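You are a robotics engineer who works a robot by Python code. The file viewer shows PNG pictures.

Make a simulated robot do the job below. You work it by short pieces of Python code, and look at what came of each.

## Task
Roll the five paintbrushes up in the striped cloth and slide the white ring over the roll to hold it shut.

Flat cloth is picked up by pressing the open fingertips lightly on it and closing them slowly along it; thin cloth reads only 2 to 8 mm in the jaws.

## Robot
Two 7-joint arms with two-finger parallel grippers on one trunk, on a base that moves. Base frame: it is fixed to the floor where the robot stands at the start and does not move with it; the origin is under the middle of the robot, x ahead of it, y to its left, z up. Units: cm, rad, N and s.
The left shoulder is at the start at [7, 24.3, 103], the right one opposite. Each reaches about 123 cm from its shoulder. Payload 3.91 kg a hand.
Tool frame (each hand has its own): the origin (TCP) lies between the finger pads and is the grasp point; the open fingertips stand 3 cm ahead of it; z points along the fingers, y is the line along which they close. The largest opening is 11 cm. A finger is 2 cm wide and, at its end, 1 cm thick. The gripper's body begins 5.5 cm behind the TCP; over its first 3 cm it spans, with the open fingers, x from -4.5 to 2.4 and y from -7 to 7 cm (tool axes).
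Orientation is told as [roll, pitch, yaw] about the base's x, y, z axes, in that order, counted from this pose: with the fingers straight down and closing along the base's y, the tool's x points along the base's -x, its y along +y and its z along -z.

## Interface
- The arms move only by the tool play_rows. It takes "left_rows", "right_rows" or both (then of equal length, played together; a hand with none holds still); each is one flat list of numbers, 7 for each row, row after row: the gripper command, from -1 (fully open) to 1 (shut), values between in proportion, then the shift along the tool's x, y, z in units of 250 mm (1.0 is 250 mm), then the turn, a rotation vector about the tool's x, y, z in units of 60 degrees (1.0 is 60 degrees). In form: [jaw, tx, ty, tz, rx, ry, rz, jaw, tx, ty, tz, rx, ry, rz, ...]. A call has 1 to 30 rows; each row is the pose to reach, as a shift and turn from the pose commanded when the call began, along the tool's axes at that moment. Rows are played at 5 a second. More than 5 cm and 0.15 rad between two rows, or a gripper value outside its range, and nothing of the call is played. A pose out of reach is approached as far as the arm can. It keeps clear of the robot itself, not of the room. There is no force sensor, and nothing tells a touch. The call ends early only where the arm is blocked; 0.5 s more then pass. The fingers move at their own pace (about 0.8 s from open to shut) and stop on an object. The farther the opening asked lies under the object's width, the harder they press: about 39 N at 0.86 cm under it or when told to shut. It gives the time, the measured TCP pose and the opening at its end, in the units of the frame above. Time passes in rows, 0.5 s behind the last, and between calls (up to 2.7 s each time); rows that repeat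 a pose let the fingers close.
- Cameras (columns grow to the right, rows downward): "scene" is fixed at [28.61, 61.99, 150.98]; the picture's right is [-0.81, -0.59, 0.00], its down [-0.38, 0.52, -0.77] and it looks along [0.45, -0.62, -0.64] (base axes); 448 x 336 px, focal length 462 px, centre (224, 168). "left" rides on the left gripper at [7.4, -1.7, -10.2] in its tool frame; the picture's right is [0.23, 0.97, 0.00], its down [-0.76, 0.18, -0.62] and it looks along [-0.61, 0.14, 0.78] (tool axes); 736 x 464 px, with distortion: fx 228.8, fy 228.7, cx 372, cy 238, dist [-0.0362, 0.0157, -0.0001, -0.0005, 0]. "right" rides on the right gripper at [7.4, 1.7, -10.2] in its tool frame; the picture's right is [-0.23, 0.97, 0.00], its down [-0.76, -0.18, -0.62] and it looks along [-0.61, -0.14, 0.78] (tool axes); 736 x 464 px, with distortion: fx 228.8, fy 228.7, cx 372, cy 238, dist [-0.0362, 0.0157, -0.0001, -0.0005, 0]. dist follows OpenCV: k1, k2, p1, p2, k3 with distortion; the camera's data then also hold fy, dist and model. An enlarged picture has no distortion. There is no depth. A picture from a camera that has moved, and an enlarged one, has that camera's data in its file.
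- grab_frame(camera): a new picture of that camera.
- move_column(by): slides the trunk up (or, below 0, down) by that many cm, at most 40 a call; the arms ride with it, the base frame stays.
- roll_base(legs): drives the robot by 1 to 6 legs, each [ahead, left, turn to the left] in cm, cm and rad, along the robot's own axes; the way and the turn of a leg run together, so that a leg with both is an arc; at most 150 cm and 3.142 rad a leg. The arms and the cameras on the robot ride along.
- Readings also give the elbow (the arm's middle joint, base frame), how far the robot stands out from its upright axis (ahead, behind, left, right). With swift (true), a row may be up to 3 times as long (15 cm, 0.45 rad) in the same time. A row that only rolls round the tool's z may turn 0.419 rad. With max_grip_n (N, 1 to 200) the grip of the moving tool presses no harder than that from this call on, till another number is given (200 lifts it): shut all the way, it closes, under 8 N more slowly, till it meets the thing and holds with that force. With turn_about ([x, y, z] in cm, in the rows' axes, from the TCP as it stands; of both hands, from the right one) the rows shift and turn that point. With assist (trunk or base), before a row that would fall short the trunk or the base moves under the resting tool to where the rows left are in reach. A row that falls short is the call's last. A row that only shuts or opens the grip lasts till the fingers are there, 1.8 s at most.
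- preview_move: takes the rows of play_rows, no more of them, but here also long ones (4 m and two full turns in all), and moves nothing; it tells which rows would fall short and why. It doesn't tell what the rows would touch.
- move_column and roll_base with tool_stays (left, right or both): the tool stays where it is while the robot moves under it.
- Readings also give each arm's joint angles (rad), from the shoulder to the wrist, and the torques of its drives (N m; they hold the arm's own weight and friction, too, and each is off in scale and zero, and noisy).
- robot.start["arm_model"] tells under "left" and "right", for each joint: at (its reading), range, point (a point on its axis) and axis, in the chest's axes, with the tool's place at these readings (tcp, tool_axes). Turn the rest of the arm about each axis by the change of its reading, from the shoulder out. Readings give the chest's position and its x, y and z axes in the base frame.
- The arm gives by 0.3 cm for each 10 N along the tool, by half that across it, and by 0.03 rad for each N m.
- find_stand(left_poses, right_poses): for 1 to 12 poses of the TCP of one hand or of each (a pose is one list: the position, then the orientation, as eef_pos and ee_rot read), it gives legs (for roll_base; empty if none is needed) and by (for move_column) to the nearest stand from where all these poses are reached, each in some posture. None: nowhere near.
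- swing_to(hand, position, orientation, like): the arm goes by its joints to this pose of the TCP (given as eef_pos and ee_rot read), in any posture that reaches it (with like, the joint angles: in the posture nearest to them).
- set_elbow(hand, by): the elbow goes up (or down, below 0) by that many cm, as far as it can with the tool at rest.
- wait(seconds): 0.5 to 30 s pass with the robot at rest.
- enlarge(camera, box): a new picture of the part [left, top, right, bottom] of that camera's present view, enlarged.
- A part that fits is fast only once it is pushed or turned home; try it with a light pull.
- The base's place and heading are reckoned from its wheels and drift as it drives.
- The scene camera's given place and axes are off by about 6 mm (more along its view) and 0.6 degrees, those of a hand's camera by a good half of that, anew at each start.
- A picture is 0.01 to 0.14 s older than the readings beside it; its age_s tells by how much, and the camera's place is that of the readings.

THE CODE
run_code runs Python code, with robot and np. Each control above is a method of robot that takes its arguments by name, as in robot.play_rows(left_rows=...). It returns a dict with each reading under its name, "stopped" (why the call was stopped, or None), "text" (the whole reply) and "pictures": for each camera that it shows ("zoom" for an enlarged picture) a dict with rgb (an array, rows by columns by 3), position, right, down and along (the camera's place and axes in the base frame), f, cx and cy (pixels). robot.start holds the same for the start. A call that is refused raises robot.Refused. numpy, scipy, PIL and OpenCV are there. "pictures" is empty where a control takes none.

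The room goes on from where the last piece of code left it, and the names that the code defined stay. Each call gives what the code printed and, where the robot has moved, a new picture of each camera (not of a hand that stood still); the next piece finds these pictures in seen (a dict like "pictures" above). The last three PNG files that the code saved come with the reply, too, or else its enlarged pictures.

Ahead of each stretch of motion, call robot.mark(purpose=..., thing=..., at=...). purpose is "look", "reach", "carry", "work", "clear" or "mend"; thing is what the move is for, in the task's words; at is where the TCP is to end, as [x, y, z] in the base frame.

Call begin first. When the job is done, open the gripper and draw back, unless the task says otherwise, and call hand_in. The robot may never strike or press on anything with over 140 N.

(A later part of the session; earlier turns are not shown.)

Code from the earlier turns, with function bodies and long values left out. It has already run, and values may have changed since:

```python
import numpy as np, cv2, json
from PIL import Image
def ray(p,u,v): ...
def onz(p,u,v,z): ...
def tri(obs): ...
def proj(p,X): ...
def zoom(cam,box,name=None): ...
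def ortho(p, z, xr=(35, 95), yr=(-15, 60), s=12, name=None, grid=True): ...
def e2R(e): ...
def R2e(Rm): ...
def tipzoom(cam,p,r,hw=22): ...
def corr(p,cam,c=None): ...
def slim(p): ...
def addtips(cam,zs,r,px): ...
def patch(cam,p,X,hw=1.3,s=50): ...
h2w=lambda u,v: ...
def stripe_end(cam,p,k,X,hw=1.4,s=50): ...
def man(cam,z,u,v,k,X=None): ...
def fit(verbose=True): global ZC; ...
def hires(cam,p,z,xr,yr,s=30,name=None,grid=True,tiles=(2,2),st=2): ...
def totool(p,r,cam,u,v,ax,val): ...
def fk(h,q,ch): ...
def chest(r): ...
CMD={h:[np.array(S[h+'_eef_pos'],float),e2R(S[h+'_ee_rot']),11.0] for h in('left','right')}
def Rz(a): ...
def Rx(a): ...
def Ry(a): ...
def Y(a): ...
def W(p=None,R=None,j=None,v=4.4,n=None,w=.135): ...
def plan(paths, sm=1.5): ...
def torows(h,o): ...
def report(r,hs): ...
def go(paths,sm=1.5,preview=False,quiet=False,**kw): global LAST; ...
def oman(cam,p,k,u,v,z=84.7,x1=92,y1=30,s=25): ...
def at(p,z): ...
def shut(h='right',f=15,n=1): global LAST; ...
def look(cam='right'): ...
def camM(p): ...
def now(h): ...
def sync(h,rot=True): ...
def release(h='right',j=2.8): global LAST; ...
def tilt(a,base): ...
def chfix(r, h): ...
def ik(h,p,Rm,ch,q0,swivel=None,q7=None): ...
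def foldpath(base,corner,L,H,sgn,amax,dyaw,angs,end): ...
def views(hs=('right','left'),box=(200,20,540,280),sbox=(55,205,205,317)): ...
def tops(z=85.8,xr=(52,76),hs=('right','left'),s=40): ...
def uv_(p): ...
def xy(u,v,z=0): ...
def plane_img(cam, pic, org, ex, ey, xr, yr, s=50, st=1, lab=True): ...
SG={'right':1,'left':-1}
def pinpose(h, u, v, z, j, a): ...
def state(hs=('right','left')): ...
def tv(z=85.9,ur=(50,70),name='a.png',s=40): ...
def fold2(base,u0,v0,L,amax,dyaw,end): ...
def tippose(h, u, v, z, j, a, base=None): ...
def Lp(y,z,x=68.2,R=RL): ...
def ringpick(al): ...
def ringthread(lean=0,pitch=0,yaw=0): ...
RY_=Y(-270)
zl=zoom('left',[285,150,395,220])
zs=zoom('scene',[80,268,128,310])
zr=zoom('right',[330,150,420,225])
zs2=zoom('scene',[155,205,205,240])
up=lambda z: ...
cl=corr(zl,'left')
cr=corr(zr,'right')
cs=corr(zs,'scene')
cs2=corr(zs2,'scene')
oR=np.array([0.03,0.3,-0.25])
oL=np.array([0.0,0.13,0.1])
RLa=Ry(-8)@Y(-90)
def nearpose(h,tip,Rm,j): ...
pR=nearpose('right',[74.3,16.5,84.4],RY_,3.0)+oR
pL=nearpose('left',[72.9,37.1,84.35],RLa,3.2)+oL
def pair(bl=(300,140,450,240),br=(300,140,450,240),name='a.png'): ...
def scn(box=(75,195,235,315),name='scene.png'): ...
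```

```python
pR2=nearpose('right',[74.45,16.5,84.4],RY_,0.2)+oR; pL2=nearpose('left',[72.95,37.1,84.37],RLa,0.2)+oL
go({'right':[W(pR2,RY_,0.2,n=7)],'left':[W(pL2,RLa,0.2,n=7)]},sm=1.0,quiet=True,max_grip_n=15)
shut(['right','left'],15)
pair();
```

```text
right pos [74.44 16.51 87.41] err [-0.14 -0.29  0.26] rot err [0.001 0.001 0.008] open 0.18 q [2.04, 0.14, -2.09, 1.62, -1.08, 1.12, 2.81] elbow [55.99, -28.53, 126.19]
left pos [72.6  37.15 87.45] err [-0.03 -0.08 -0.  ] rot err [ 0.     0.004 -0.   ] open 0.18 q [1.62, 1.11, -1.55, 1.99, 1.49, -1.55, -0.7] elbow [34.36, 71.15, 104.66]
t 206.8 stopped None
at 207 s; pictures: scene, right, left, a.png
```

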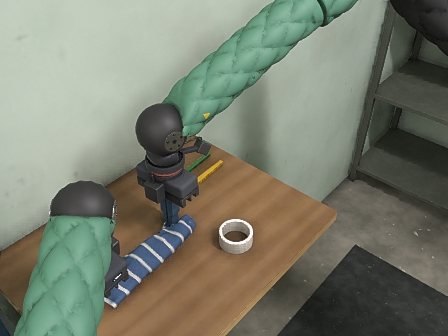

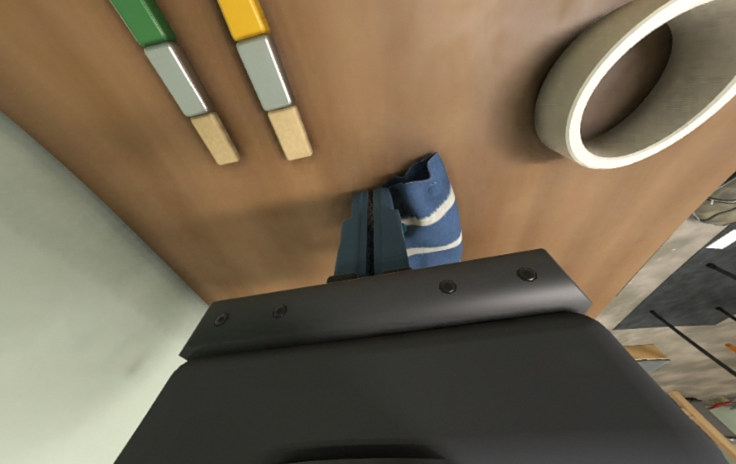

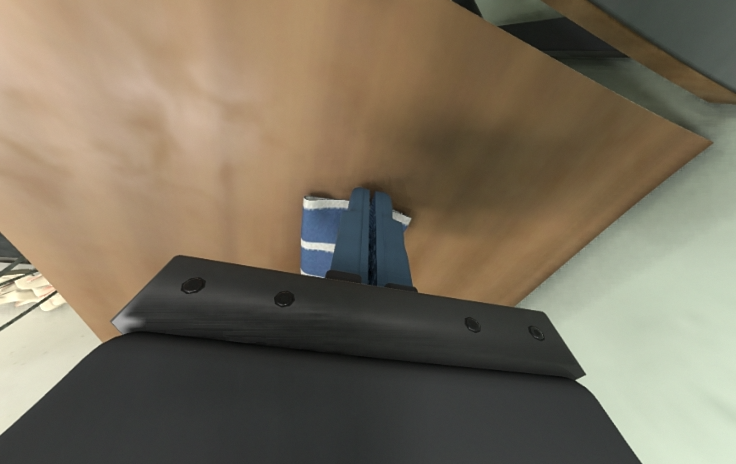

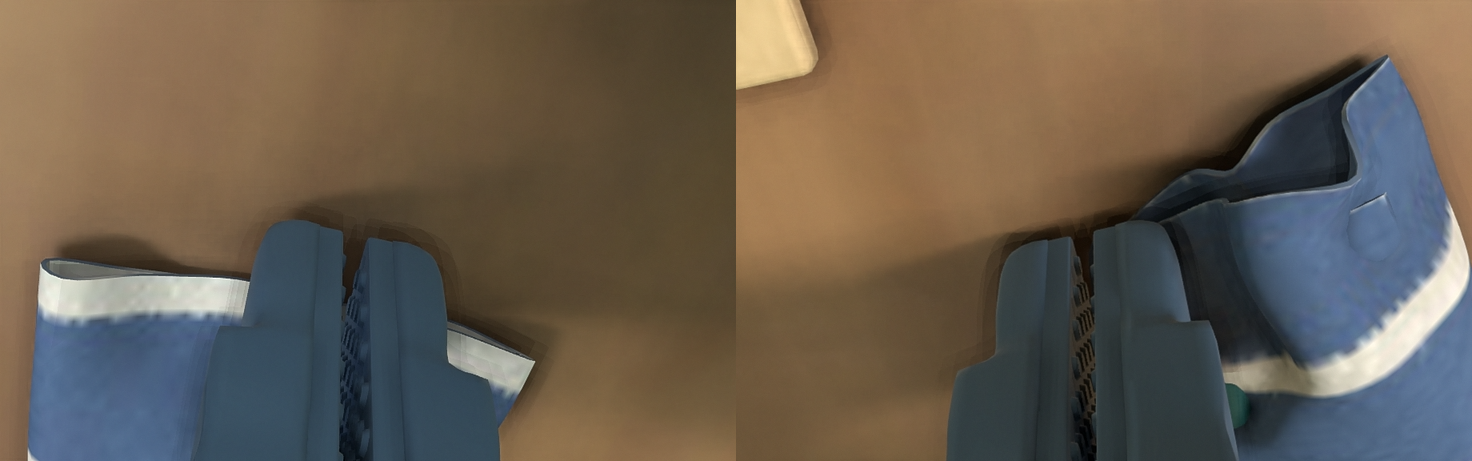

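```python
robot.mark(purpose='mend',thing='striped cloth',at=[72.5,16.6,92.4])
go({'right':[W(CMD['right'][0]+[0,0,2],RY_,0,v=1.),W(CMD['right'][0]+[-2,0,5],RY_,0,v=1.)],
    'left':[W(CMD['left'][0]+[0,0,2],RLa,0,v=1.),W(CMD['left'][0]+[-1,0,5],RLa,0,v=1.)]})
pair((260,120,500,270),(260,120,500,270));scn()
```

```text
8 rows
right pos [72.39 16.46 92.5 ] err [-0.19 -0.34  0.35] rot err [0.001 0.001 0.008] open 0.18 q [2.1, 0.16, -2.05, 1.66, -1.04, 1.17, 2.83] elbow [54.35, -29.82, 129.01]
left pos [71.57 37.09 92.41] err [-0.06 -0.14 -0.04] rot err [ 0.001  0.004 -0.005] open 0.18 q [1.66, 1.11, -1.5, 2.0, 1.54, -1.62, -0.69] elbow [34.36, 71.26, 106.11]
t 208.8 stopped None
at 209 s; pictures: scene, right, left, a.png, scene.png
```

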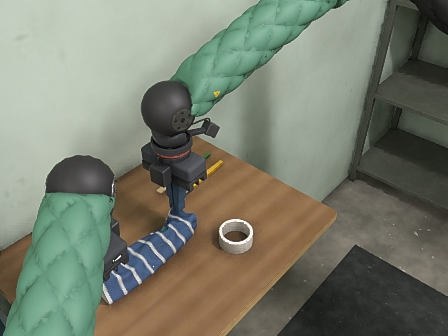

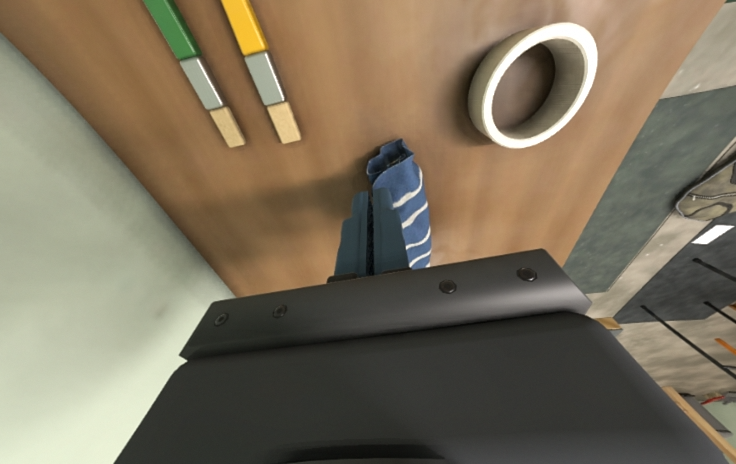

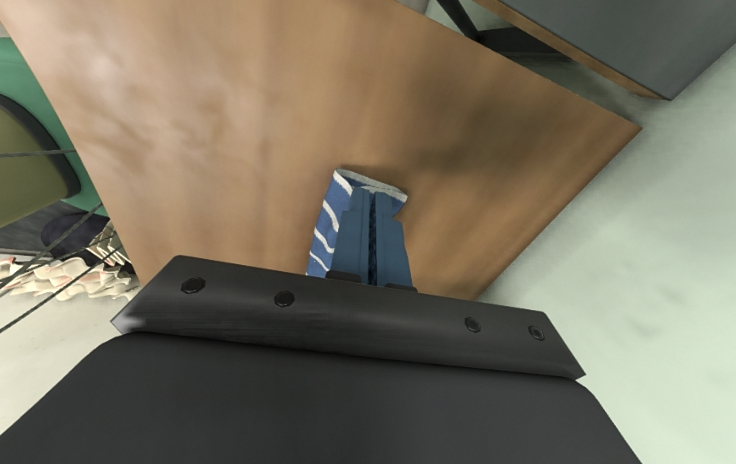

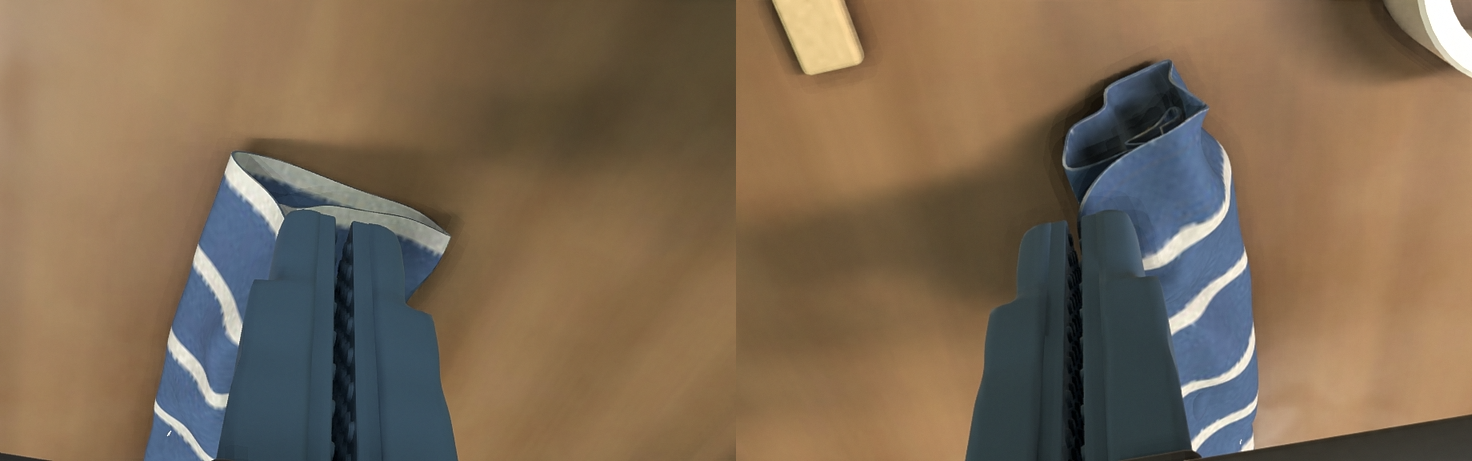

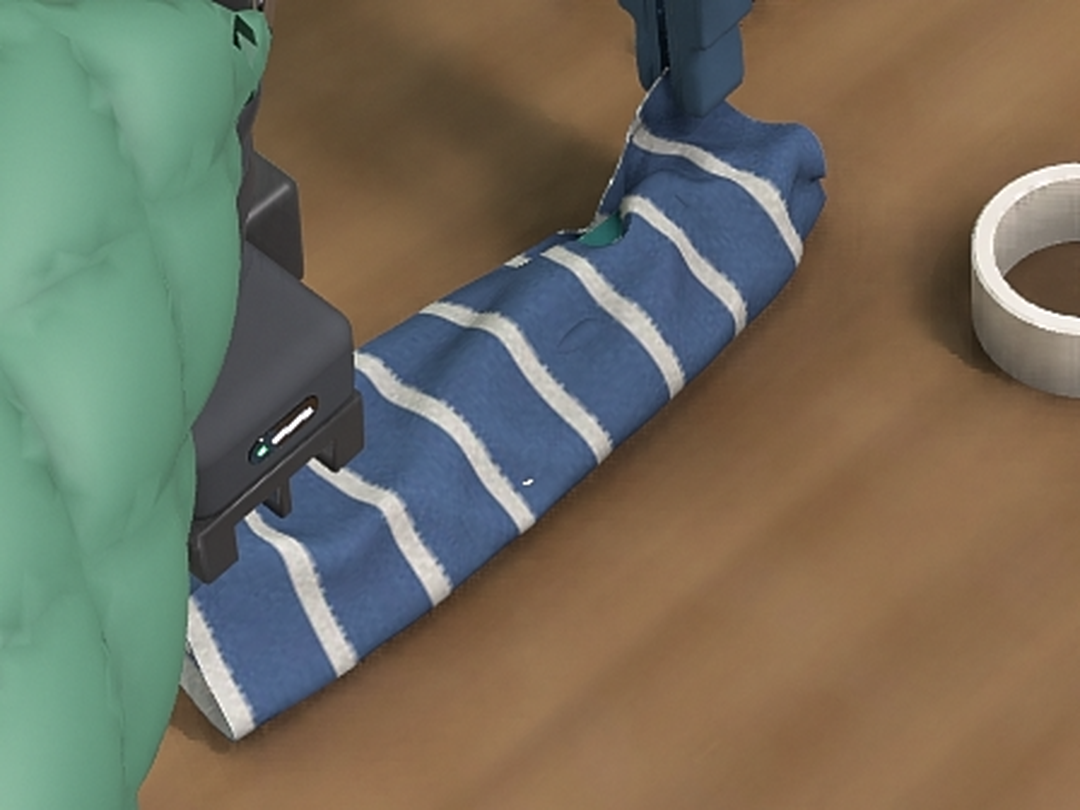

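```python
robot.mark(purpose='mend',thing='striped cloth',at=[69.5,16.0,95.5])
go({'right':[W(CMD['right'][0]+[-3,-0.5,3.3],Y(-266),0,v=1.)],
    'left':[W(CMD['left'][0]+[-2.5,0.5,3.],RLa,0,v=1.),]})
pair((260,120,500,270),(260,120,500,270));scn()
```

```text
6 rows
right pos [69.51 15.96 95.62] err [-0.07 -0.34  0.17] rot err [-0.     0.002  0.003] open 0.18 q [2.15, 0.2, -2.02, 1.73, -1.03, 1.19, 2.8] elbow [53.07, -31.38, 130.79]
left pos [69.19 37.59 95.38] err [ 0.06 -0.14 -0.07] rot err [ 0.001  0.004 -0.005] open 0.18 q [1.72, 1.14, -1.5, 2.04, 1.59, -1.65, -0.68] elbow [32.55, 71.82, 107.27]
t 210.4 stopped None
at 211 s; pictures: scene, right, left, a.png, scene.png
```

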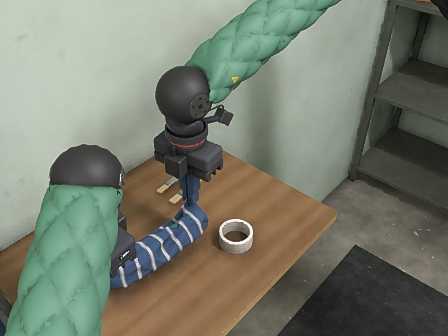

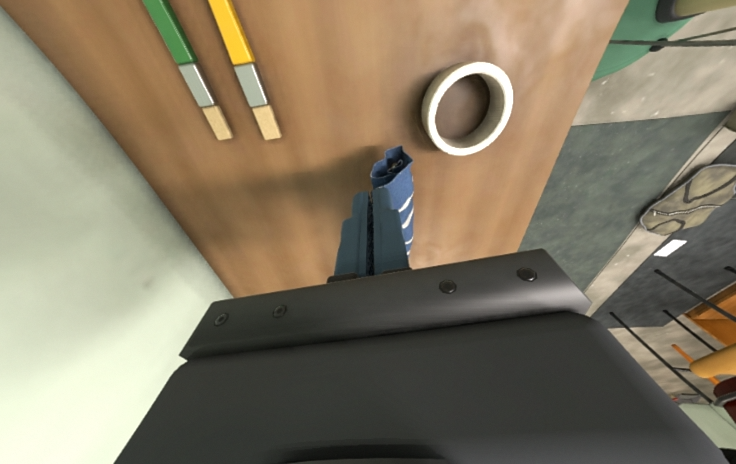

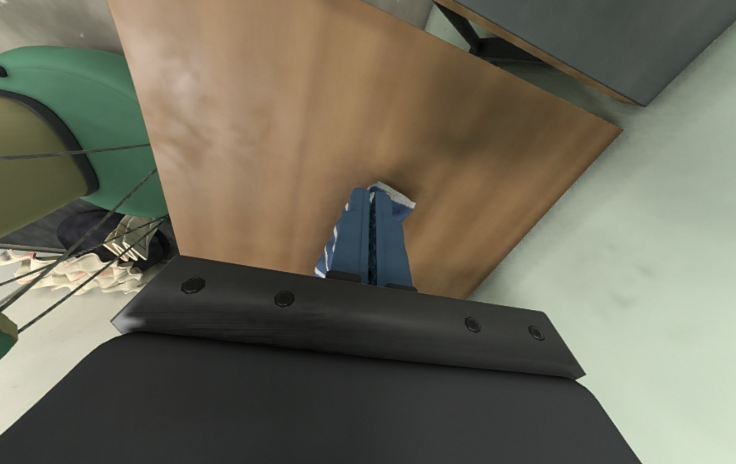

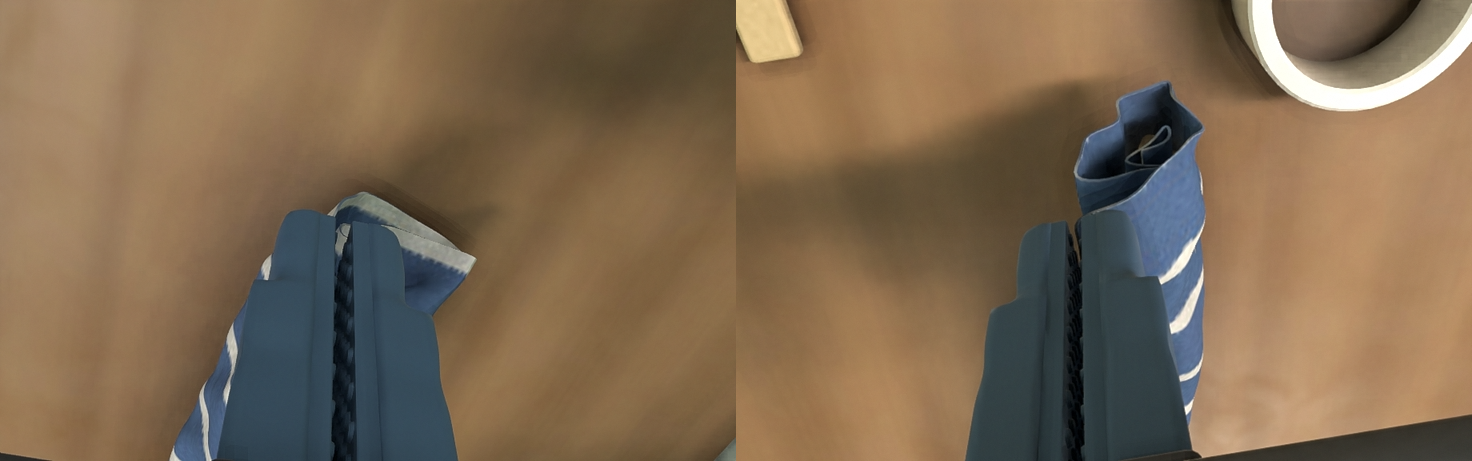

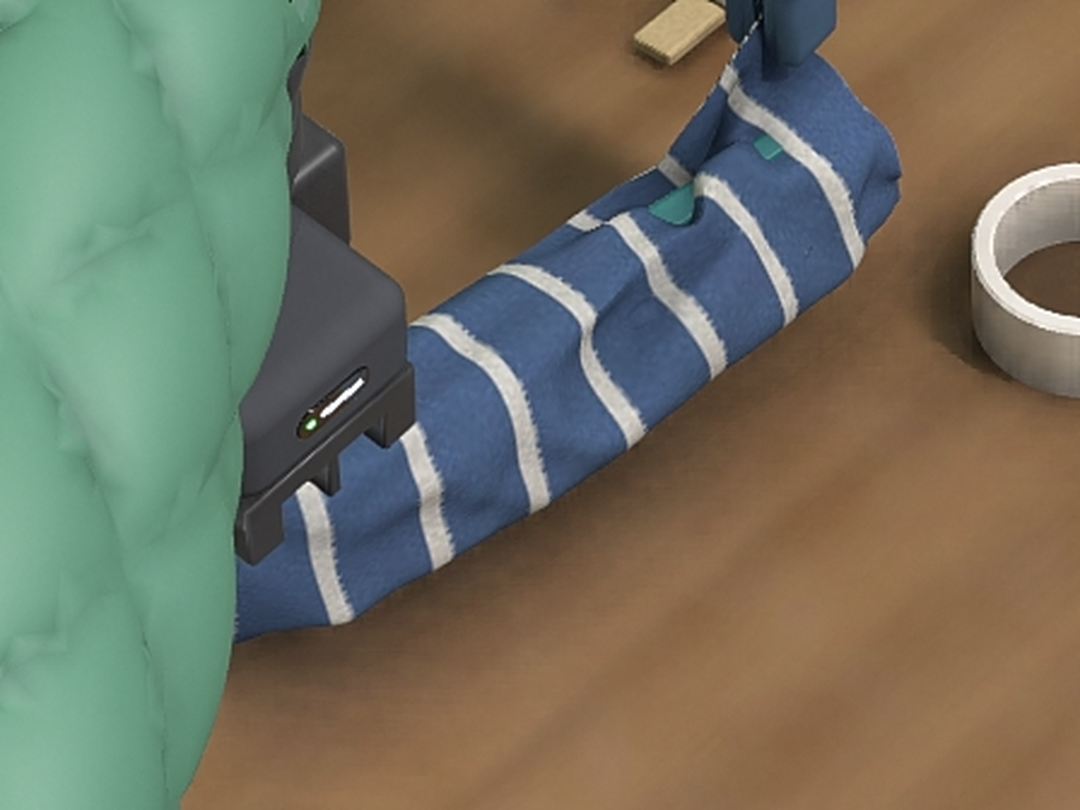

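```python
robot.mark(purpose='mend',thing='striped cloth',at=[62.0,35.5,88.3])
go({'right':[W(np.array([70.0,16.3,92.5]),Y(-266),0,v=1.2),W(np.array([70.3,16.3,90.3]),Y(-266),0,v=1.2)],
    'left':[W(np.array([64.5,36.5,92.3]),RLa,0,v=1.4),W(np.array([61.8,35.5,88.2]),RLa,0,v=1.4)]})
pair((260,120,500,270),(260,120,500,270));scn()
```

```text
10 rows
right pos [70.24 15.99 90.61] err [-0.06 -0.31  0.31] rot err [-0.001  0.002  0.003] open 0.18 q [2.09, 0.18, -2.06, 1.73, -1.08, 1.13, 2.82] elbow [54.43, -30.57, 128.68]
left pos [61.75 35.39 88.18] err [-0.05 -0.11 -0.02] rot err [-0.001  0.003 -0.001] open 0.18 q [1.63, 1.22, -1.53, 2.24, 1.51, -1.57, -0.56] elbow [29.08, 73.68, 104.73]
t 213.0 stopped None
at 213 s; pictures: scene, right, left, a.png, scene.png
```

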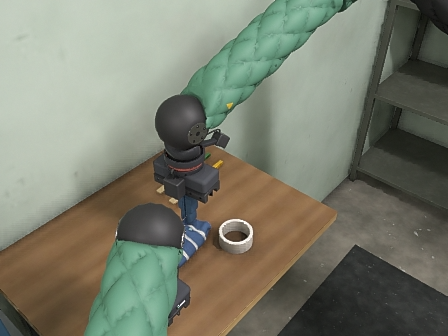

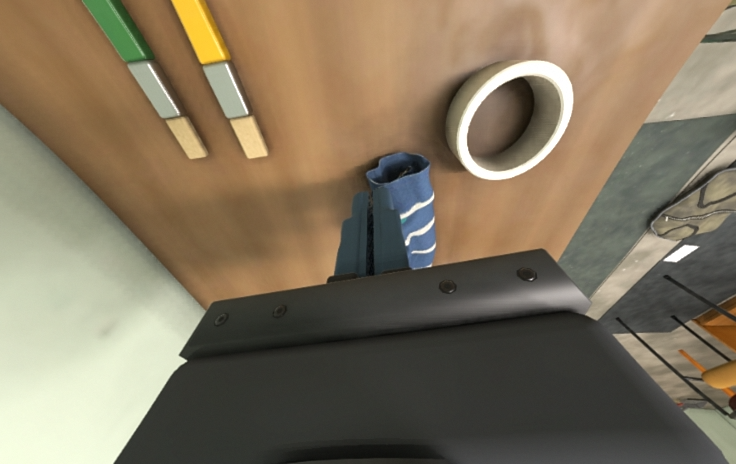

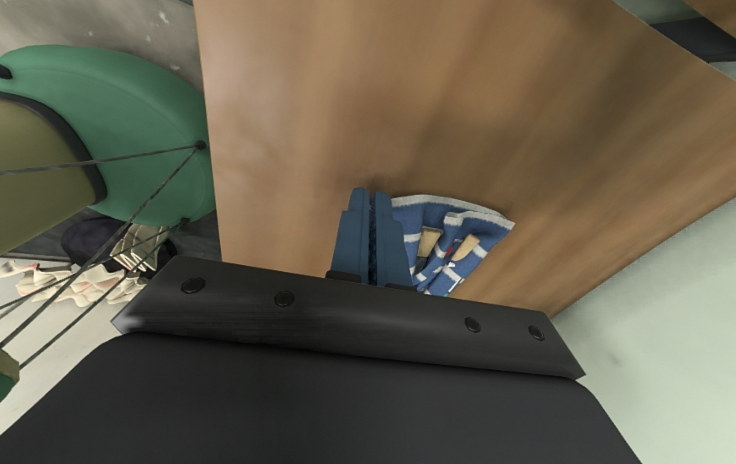

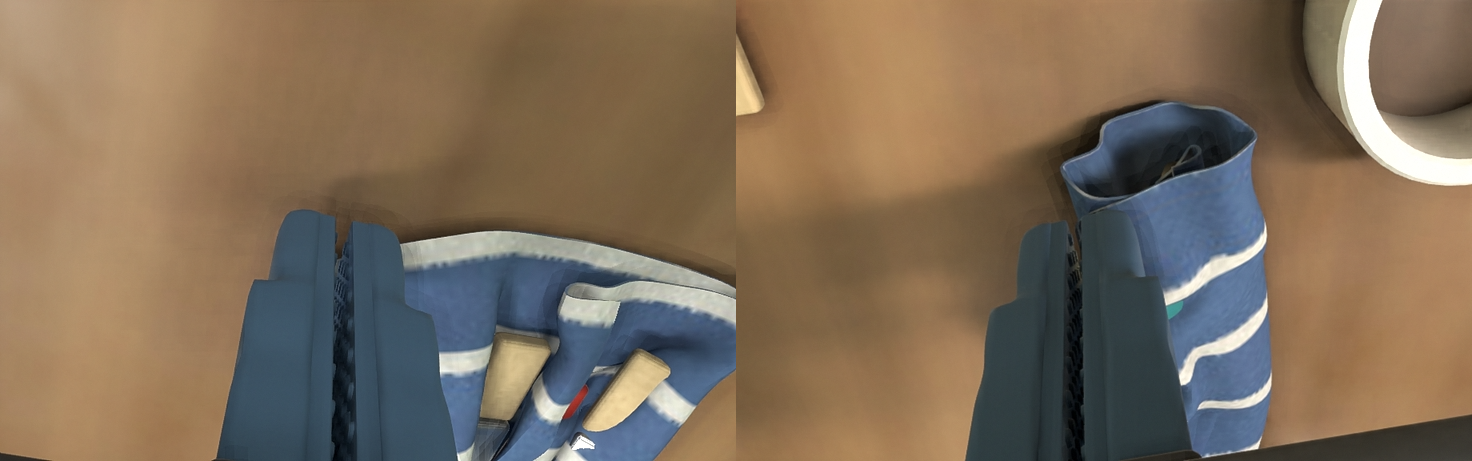

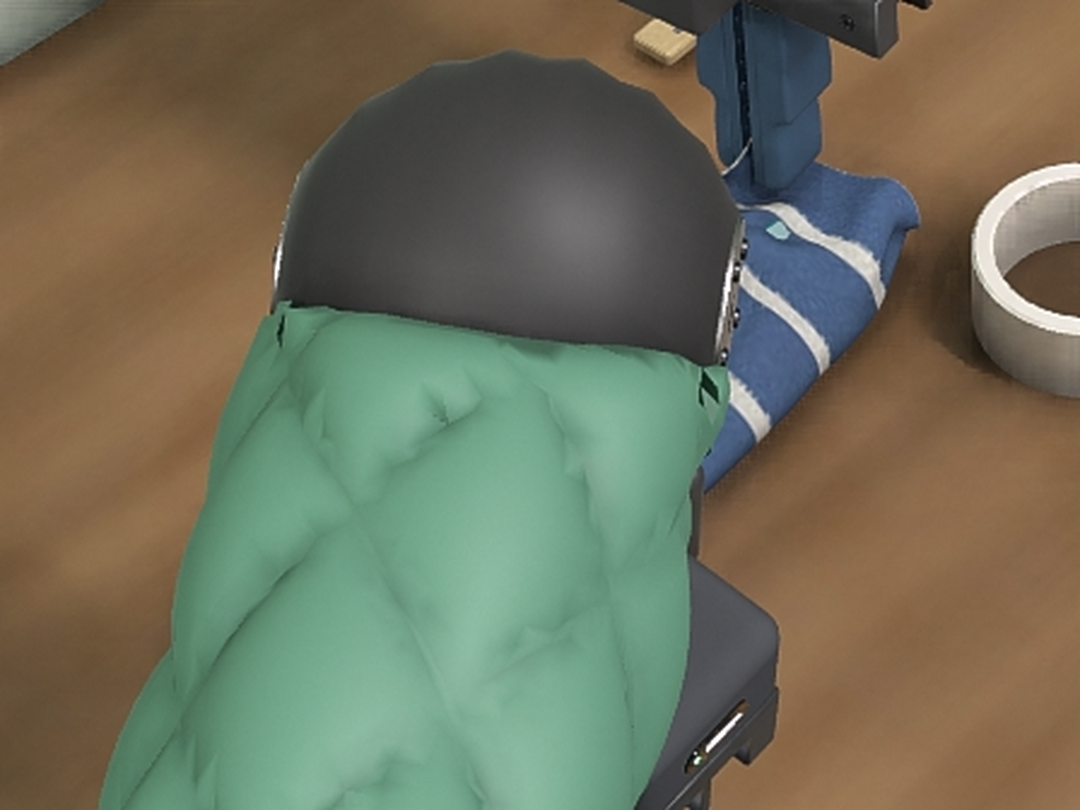

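```python
pl=corr(now('left')[2],'left');th=onz(pl,468,246,85.2);print(th,onz(pl,430,242,84.8))
go({'left':[W(CMD['left'][0]+[0,0,-.6],RLa,0,n=1)]},sm=1,quiet=True)
release('left',2.0)
robot.mark(purpose='mend',thing='teal paintbrush',at=[th[0],th[1]+1,93])
go({'left':[W(CMD['left'][0]+[-.6,0.8,3.5],RLa,2.5,v=2),W(np.array([th[0]-1,th[1]+2.0,94.5]),Y(-95),6.5,v=3.5),W(n=1)]})
pl=now('left')[2]
hires('left',pl,85.0,(60,78),(20,41),s=50,name='a.png',st=1)
zl=zoom('left',[290,130,470,280],'b.png');scn()
```

```text
[70.95398587 32.74517358 85.2       ] [67.77376824 32.46348213 84.8       ]
8 rows
left pos [69.82 34.54 94.31] err [-0.13 -0.21 -0.19] rot err [ 0.003  0.001 -0.004] open 6.5 q [1.7, 1.06, -1.5, 1.98, 1.68, -1.72, -0.73] elbow [36.49, 69.92, 107.31]
t 216.4 stopped None
at 216 s; pictures: scene, left, a.png, b.png, scene.png
```

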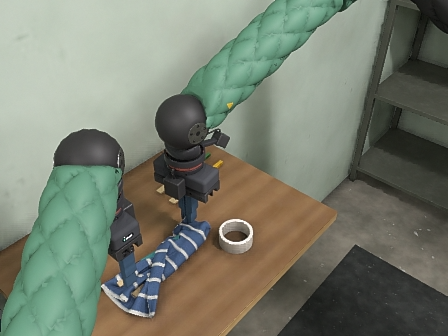

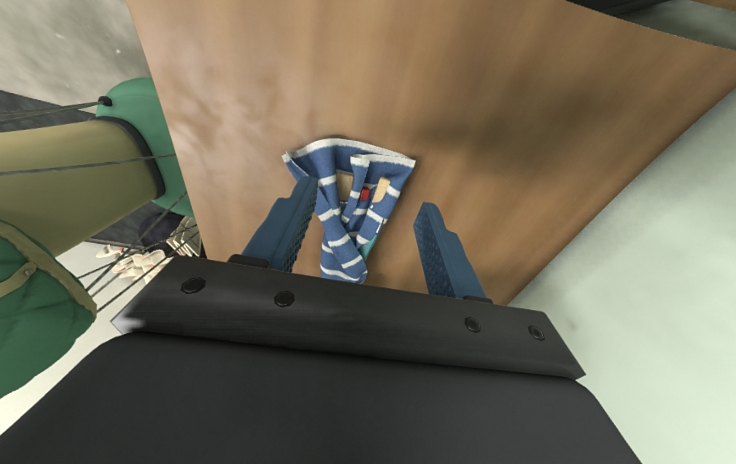

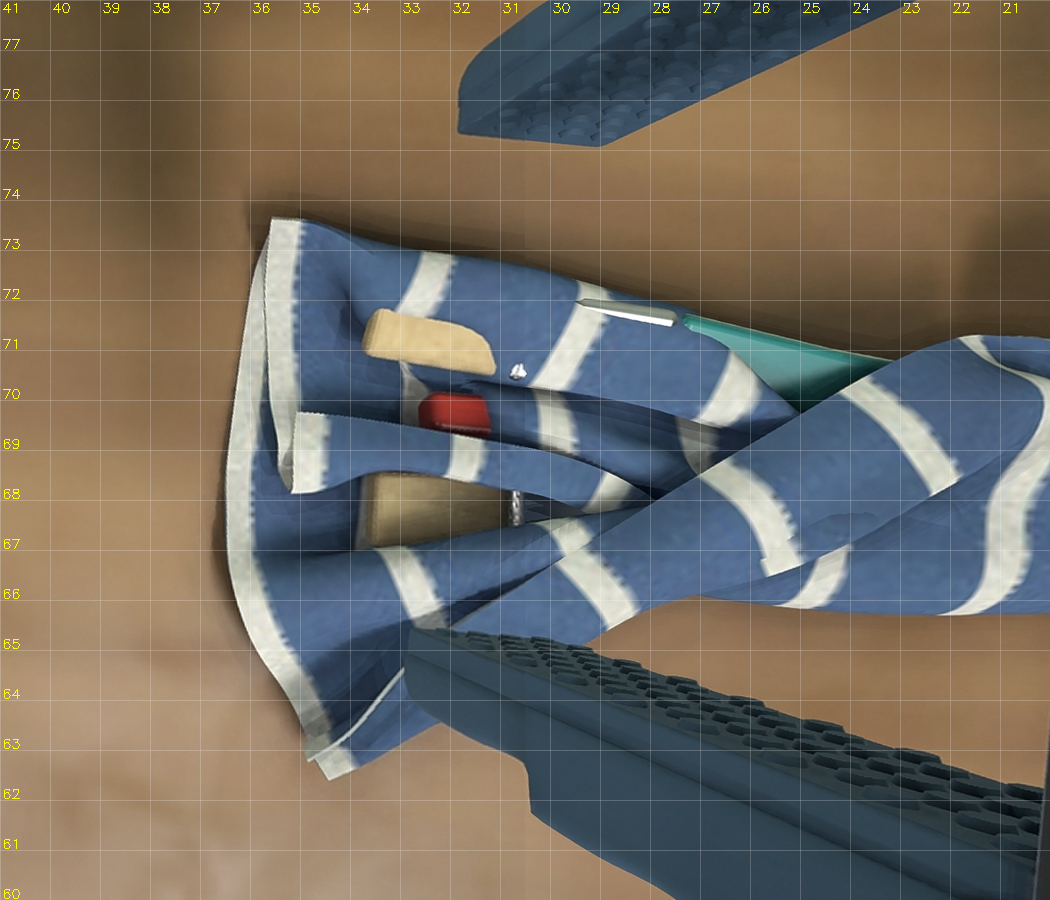

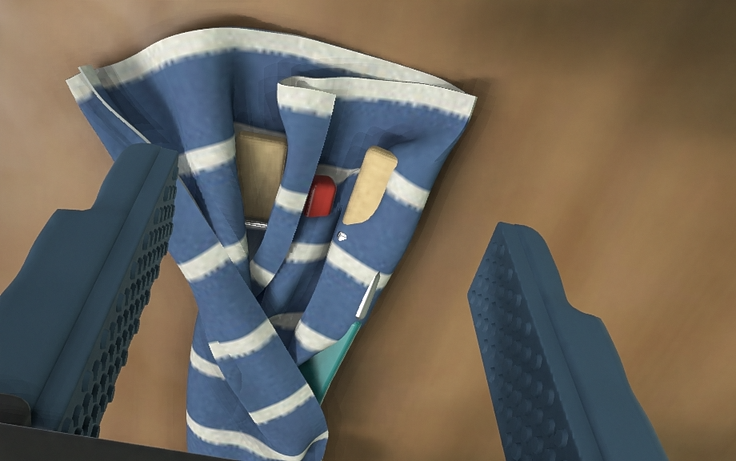

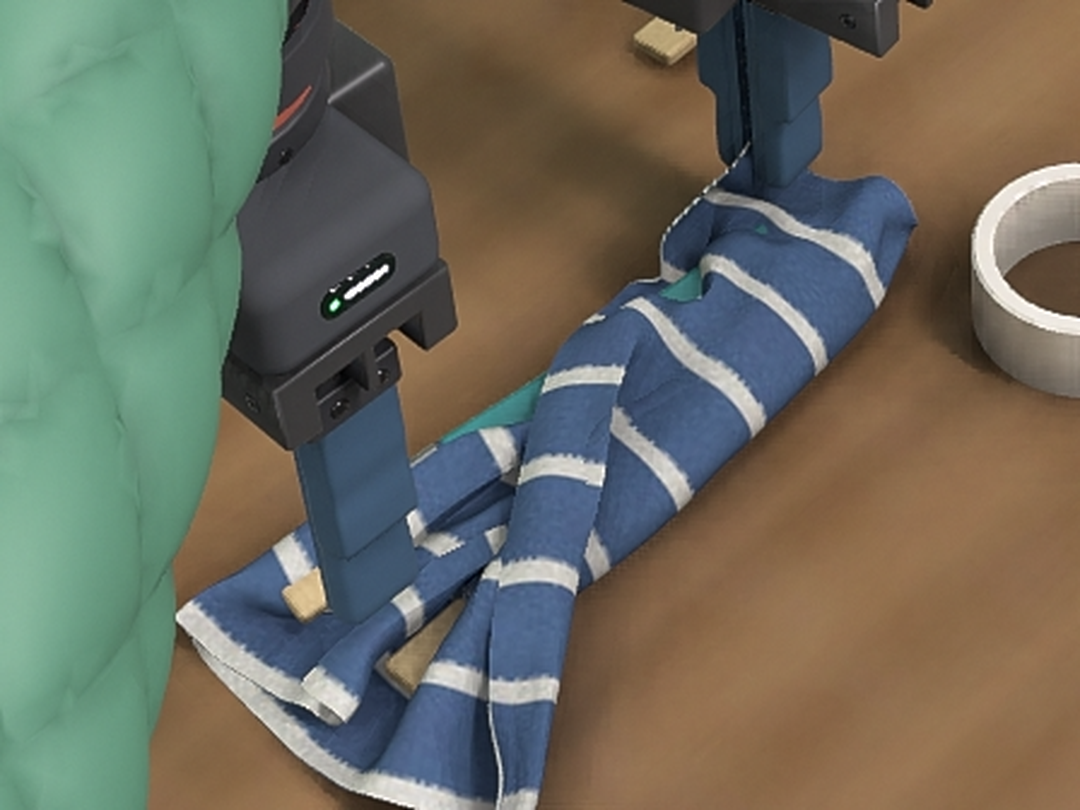

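```python
zl=zoom('left',[345,165,415,225]);zs=zoom('scene',[105,268,141,295])
Image.fromarray(zl['rgb']).save('a.png');Image.fromarray(up(zs)).save('b.png')
```

```text
at 216 s; pictures: a.png, b.png
```

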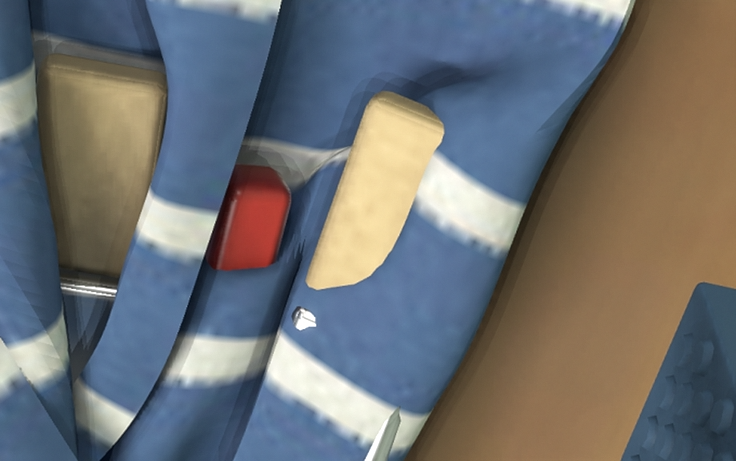

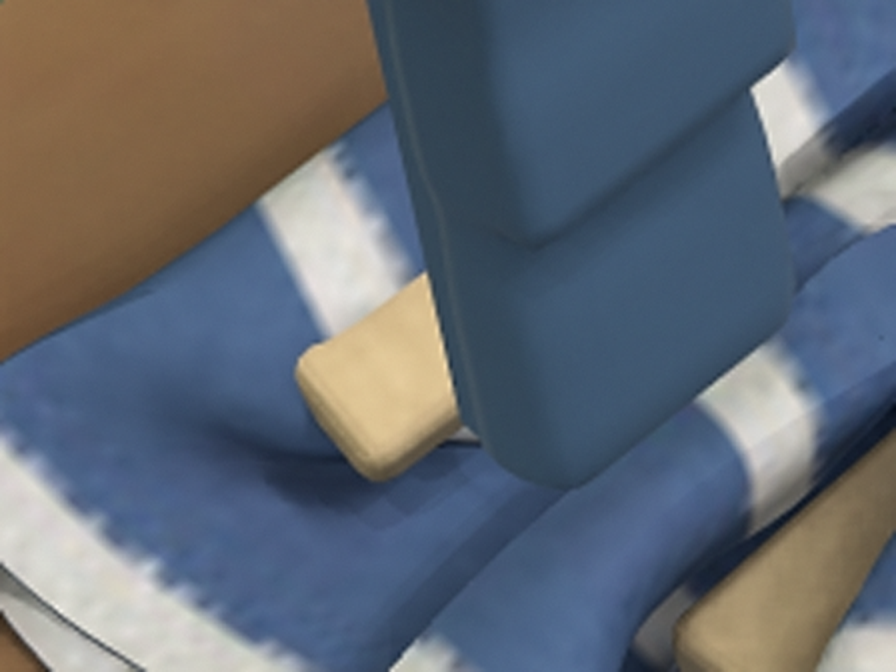

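```python
cl=corr(zl,'left');cs=corr(zs,'scene')
for nm,a,b in [('near corner',(378,103),(378,462)),('far',(440,130),(303,365)),('stripe',(432,155),(335,335)),('fold',(523,205),(258,203))]:
    X,e=tri([(cl,*a),(cs,b[0]/2,b[1]/2)]);print(nm,X.round(2),e)
```

```text
near corner [71.04 33.5  84.73] [0.01, 0.01]
far [71.77 33.43 85.15] [0.0, 0.0]
stripe [71.72 33.16 85.23] [0.0, 0.0]
fold [72.89 32.74 85.35] [0.01, 0.01]
at 216 s; pictures: none, as the robot has not moved
```

```python
RT=Y(-96)
pT=nearpose('left',[71.65,33.5,84.95],RT,5.0)+np.array([0.05,0.15,0.05])
robot.mark(purpose='mend',thing='teal paintbrush',at=list(pT))
go({'left':[W(pT+[0,0,2.0],RT,5.0,v=2.5),W(pT,RT,5.0,v=.7),W(n=1)]})
print(now('left')[0]-CMD['left'][0])
zoom('left',[270,140,420,240],'a.png');scn((90,240,186,312))
```

```text
8 rows
left pos [74.17 33.01 87.76] err [-0.02 -0.38 -0.24] rot err [ 0.007  0.003 -0.007] open 4.99 q [1.63, 1.0, -1.55, 1.9, 1.6, -1.64, -0.78] elbow [39.55, 67.65, 105.3]
t 218.0 stopped None
[ 0.00136655 -0.20452777 -0.03501536]
at 219 s; pictures: scene, left, a.png, scene.png
```

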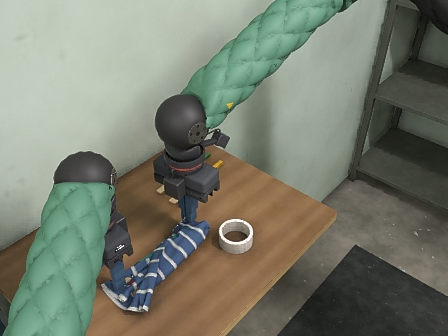

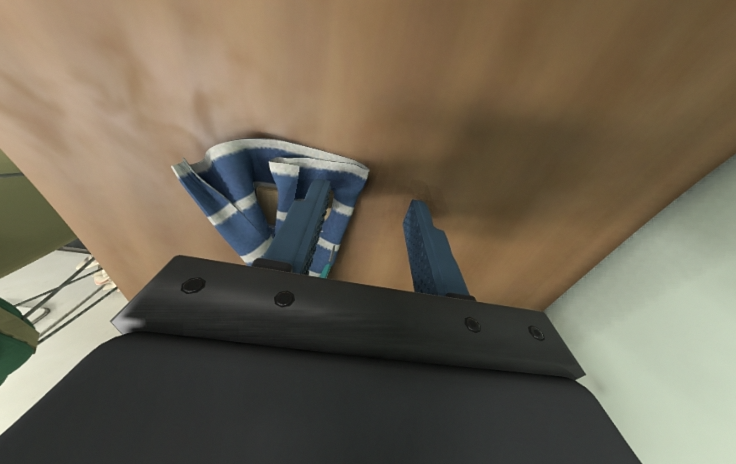

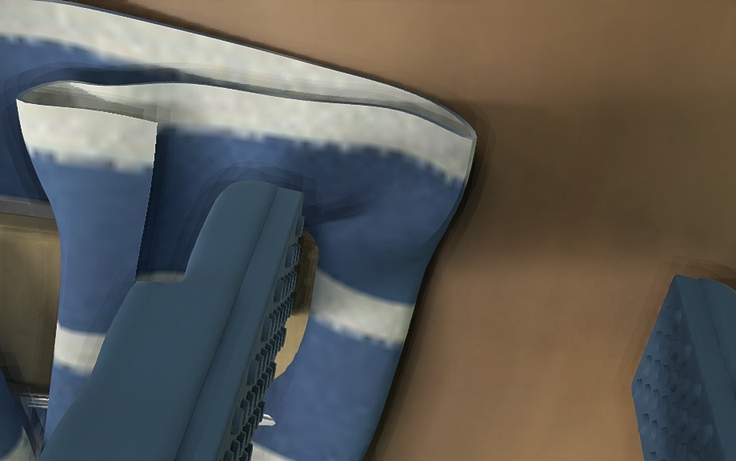

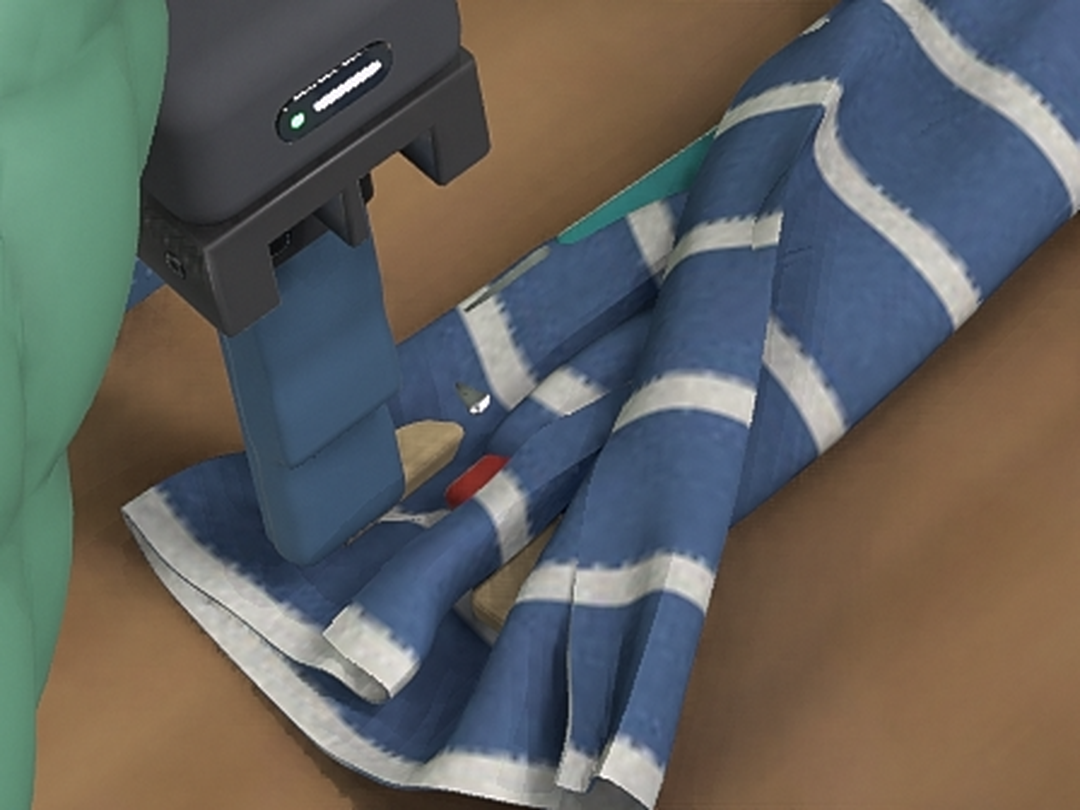

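```python
dT=np.array([0.11,0.99,0])
p0=CMD['left'][0]+[0,0,-.22]
robot.mark(purpose='mend',thing='teal paintbrush',at=list(p0+2.5*dT))
go({'left':[W(p0,RT,5.0,n=2),W(p0+2.5*dT,RT,5.0,n=6),W(n=1)],'right':[W(n=2),W(CMD['right'][0]+[-.1,-1.5,-.8],n=6),W(n=1)]})
print(now('left')[0]-CMD['left'][0])
zoom('left',[270,140,420,280],'a.png');scn()
```

```text
11 rows
left pos [74.48 35.78 87.68] err [ 0.02 -0.08 -0.1 ] rot err [ 0.007  0.003 -0.007] open 4.99 q [1.62, 1.03, -1.54, 1.88, 1.6, -1.65, -0.83] elbow [38.23, 68.59, 104.77]
right pos [70.21 14.58 89.68] err [ 0.01 -0.22  0.18] rot err [-0.     0.002  0.003] open 0.18 q [2.1, 0.2, -2.07, 1.75, -1.09, 1.12, 2.82] elbow [53.93, -31.77, 128.53]
t 221.0 stopped None
[ 0.09369046 -0.13753203  0.11973598]
at 222 s; pictures: scene, right, left, a.png, scene.png
```

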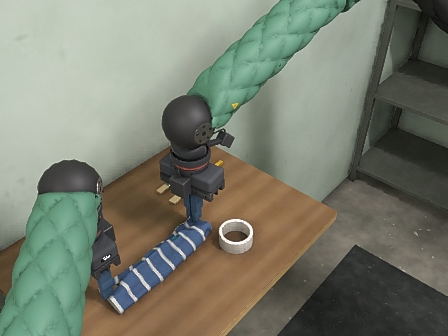

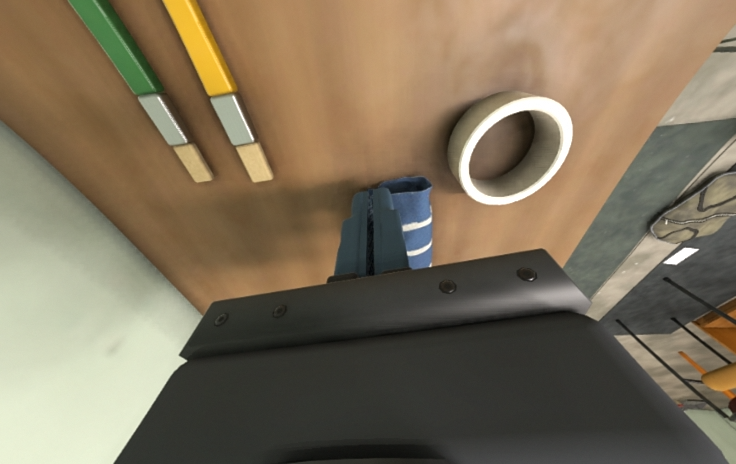

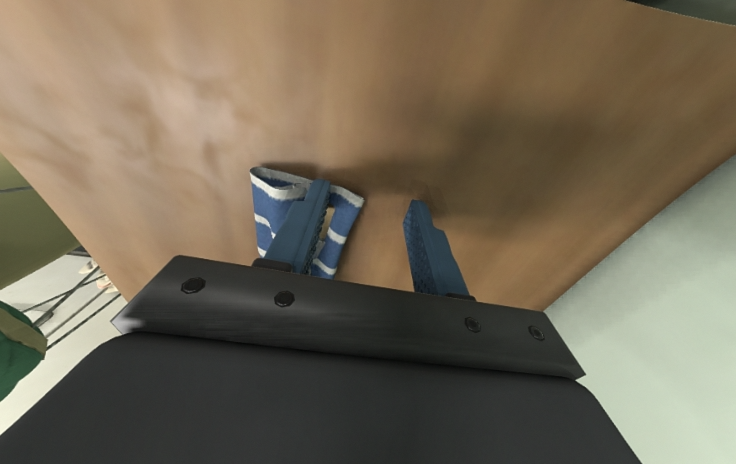

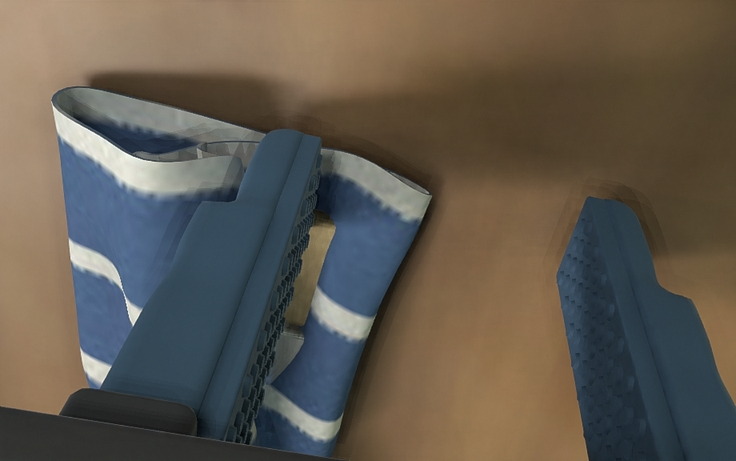

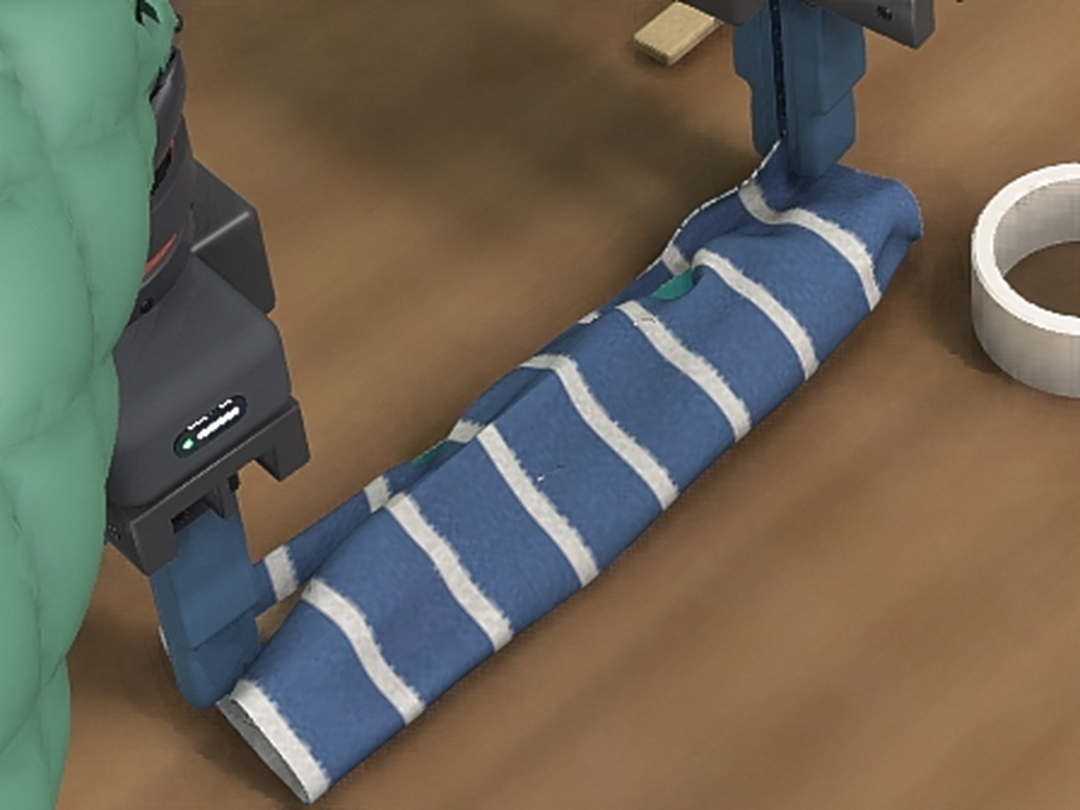

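```python
p0=CMD['left'][0].copy()
robot.mark(purpose='mend',thing='teal paintbrush',at=list(p0+2.*dT))
go({'left':[W(p0+2.*dT,RT,5.0,n=7),W(n=1)],'right':[W(CMD['right'][0]+[-.1,-1.5,-.3],n=7),W(n=1)]})
print(now('left')[0]-CMD['left'][0])
zoom('left',[270,140,420,280],'a.png');scn()
```

```text
10 rows
left pos [74.6  37.7  87.73] err [-0.08 -0.14 -0.05] rot err [ 0.007  0.001 -0.007] open 4.99 q [1.64, 1.05, -1.56, 1.87, 1.6, -1.64, -0.86] elbow [36.88, 69.32, 105.01]
right pos [70.05 12.96 89.45] err [-0.05 -0.34  0.25] rot err [-0.     0.002  0.003] open 0.18 q [2.1, 0.22, -2.08, 1.78, -1.1, 1.12, 2.81] elbow [53.96, -33.19, 128.22]
t 224.0 stopped None
[-0.01776077 -0.20583418  0.0428023 ]
at 224 s; pictures: scene, right, left, a.png, scene.png
```

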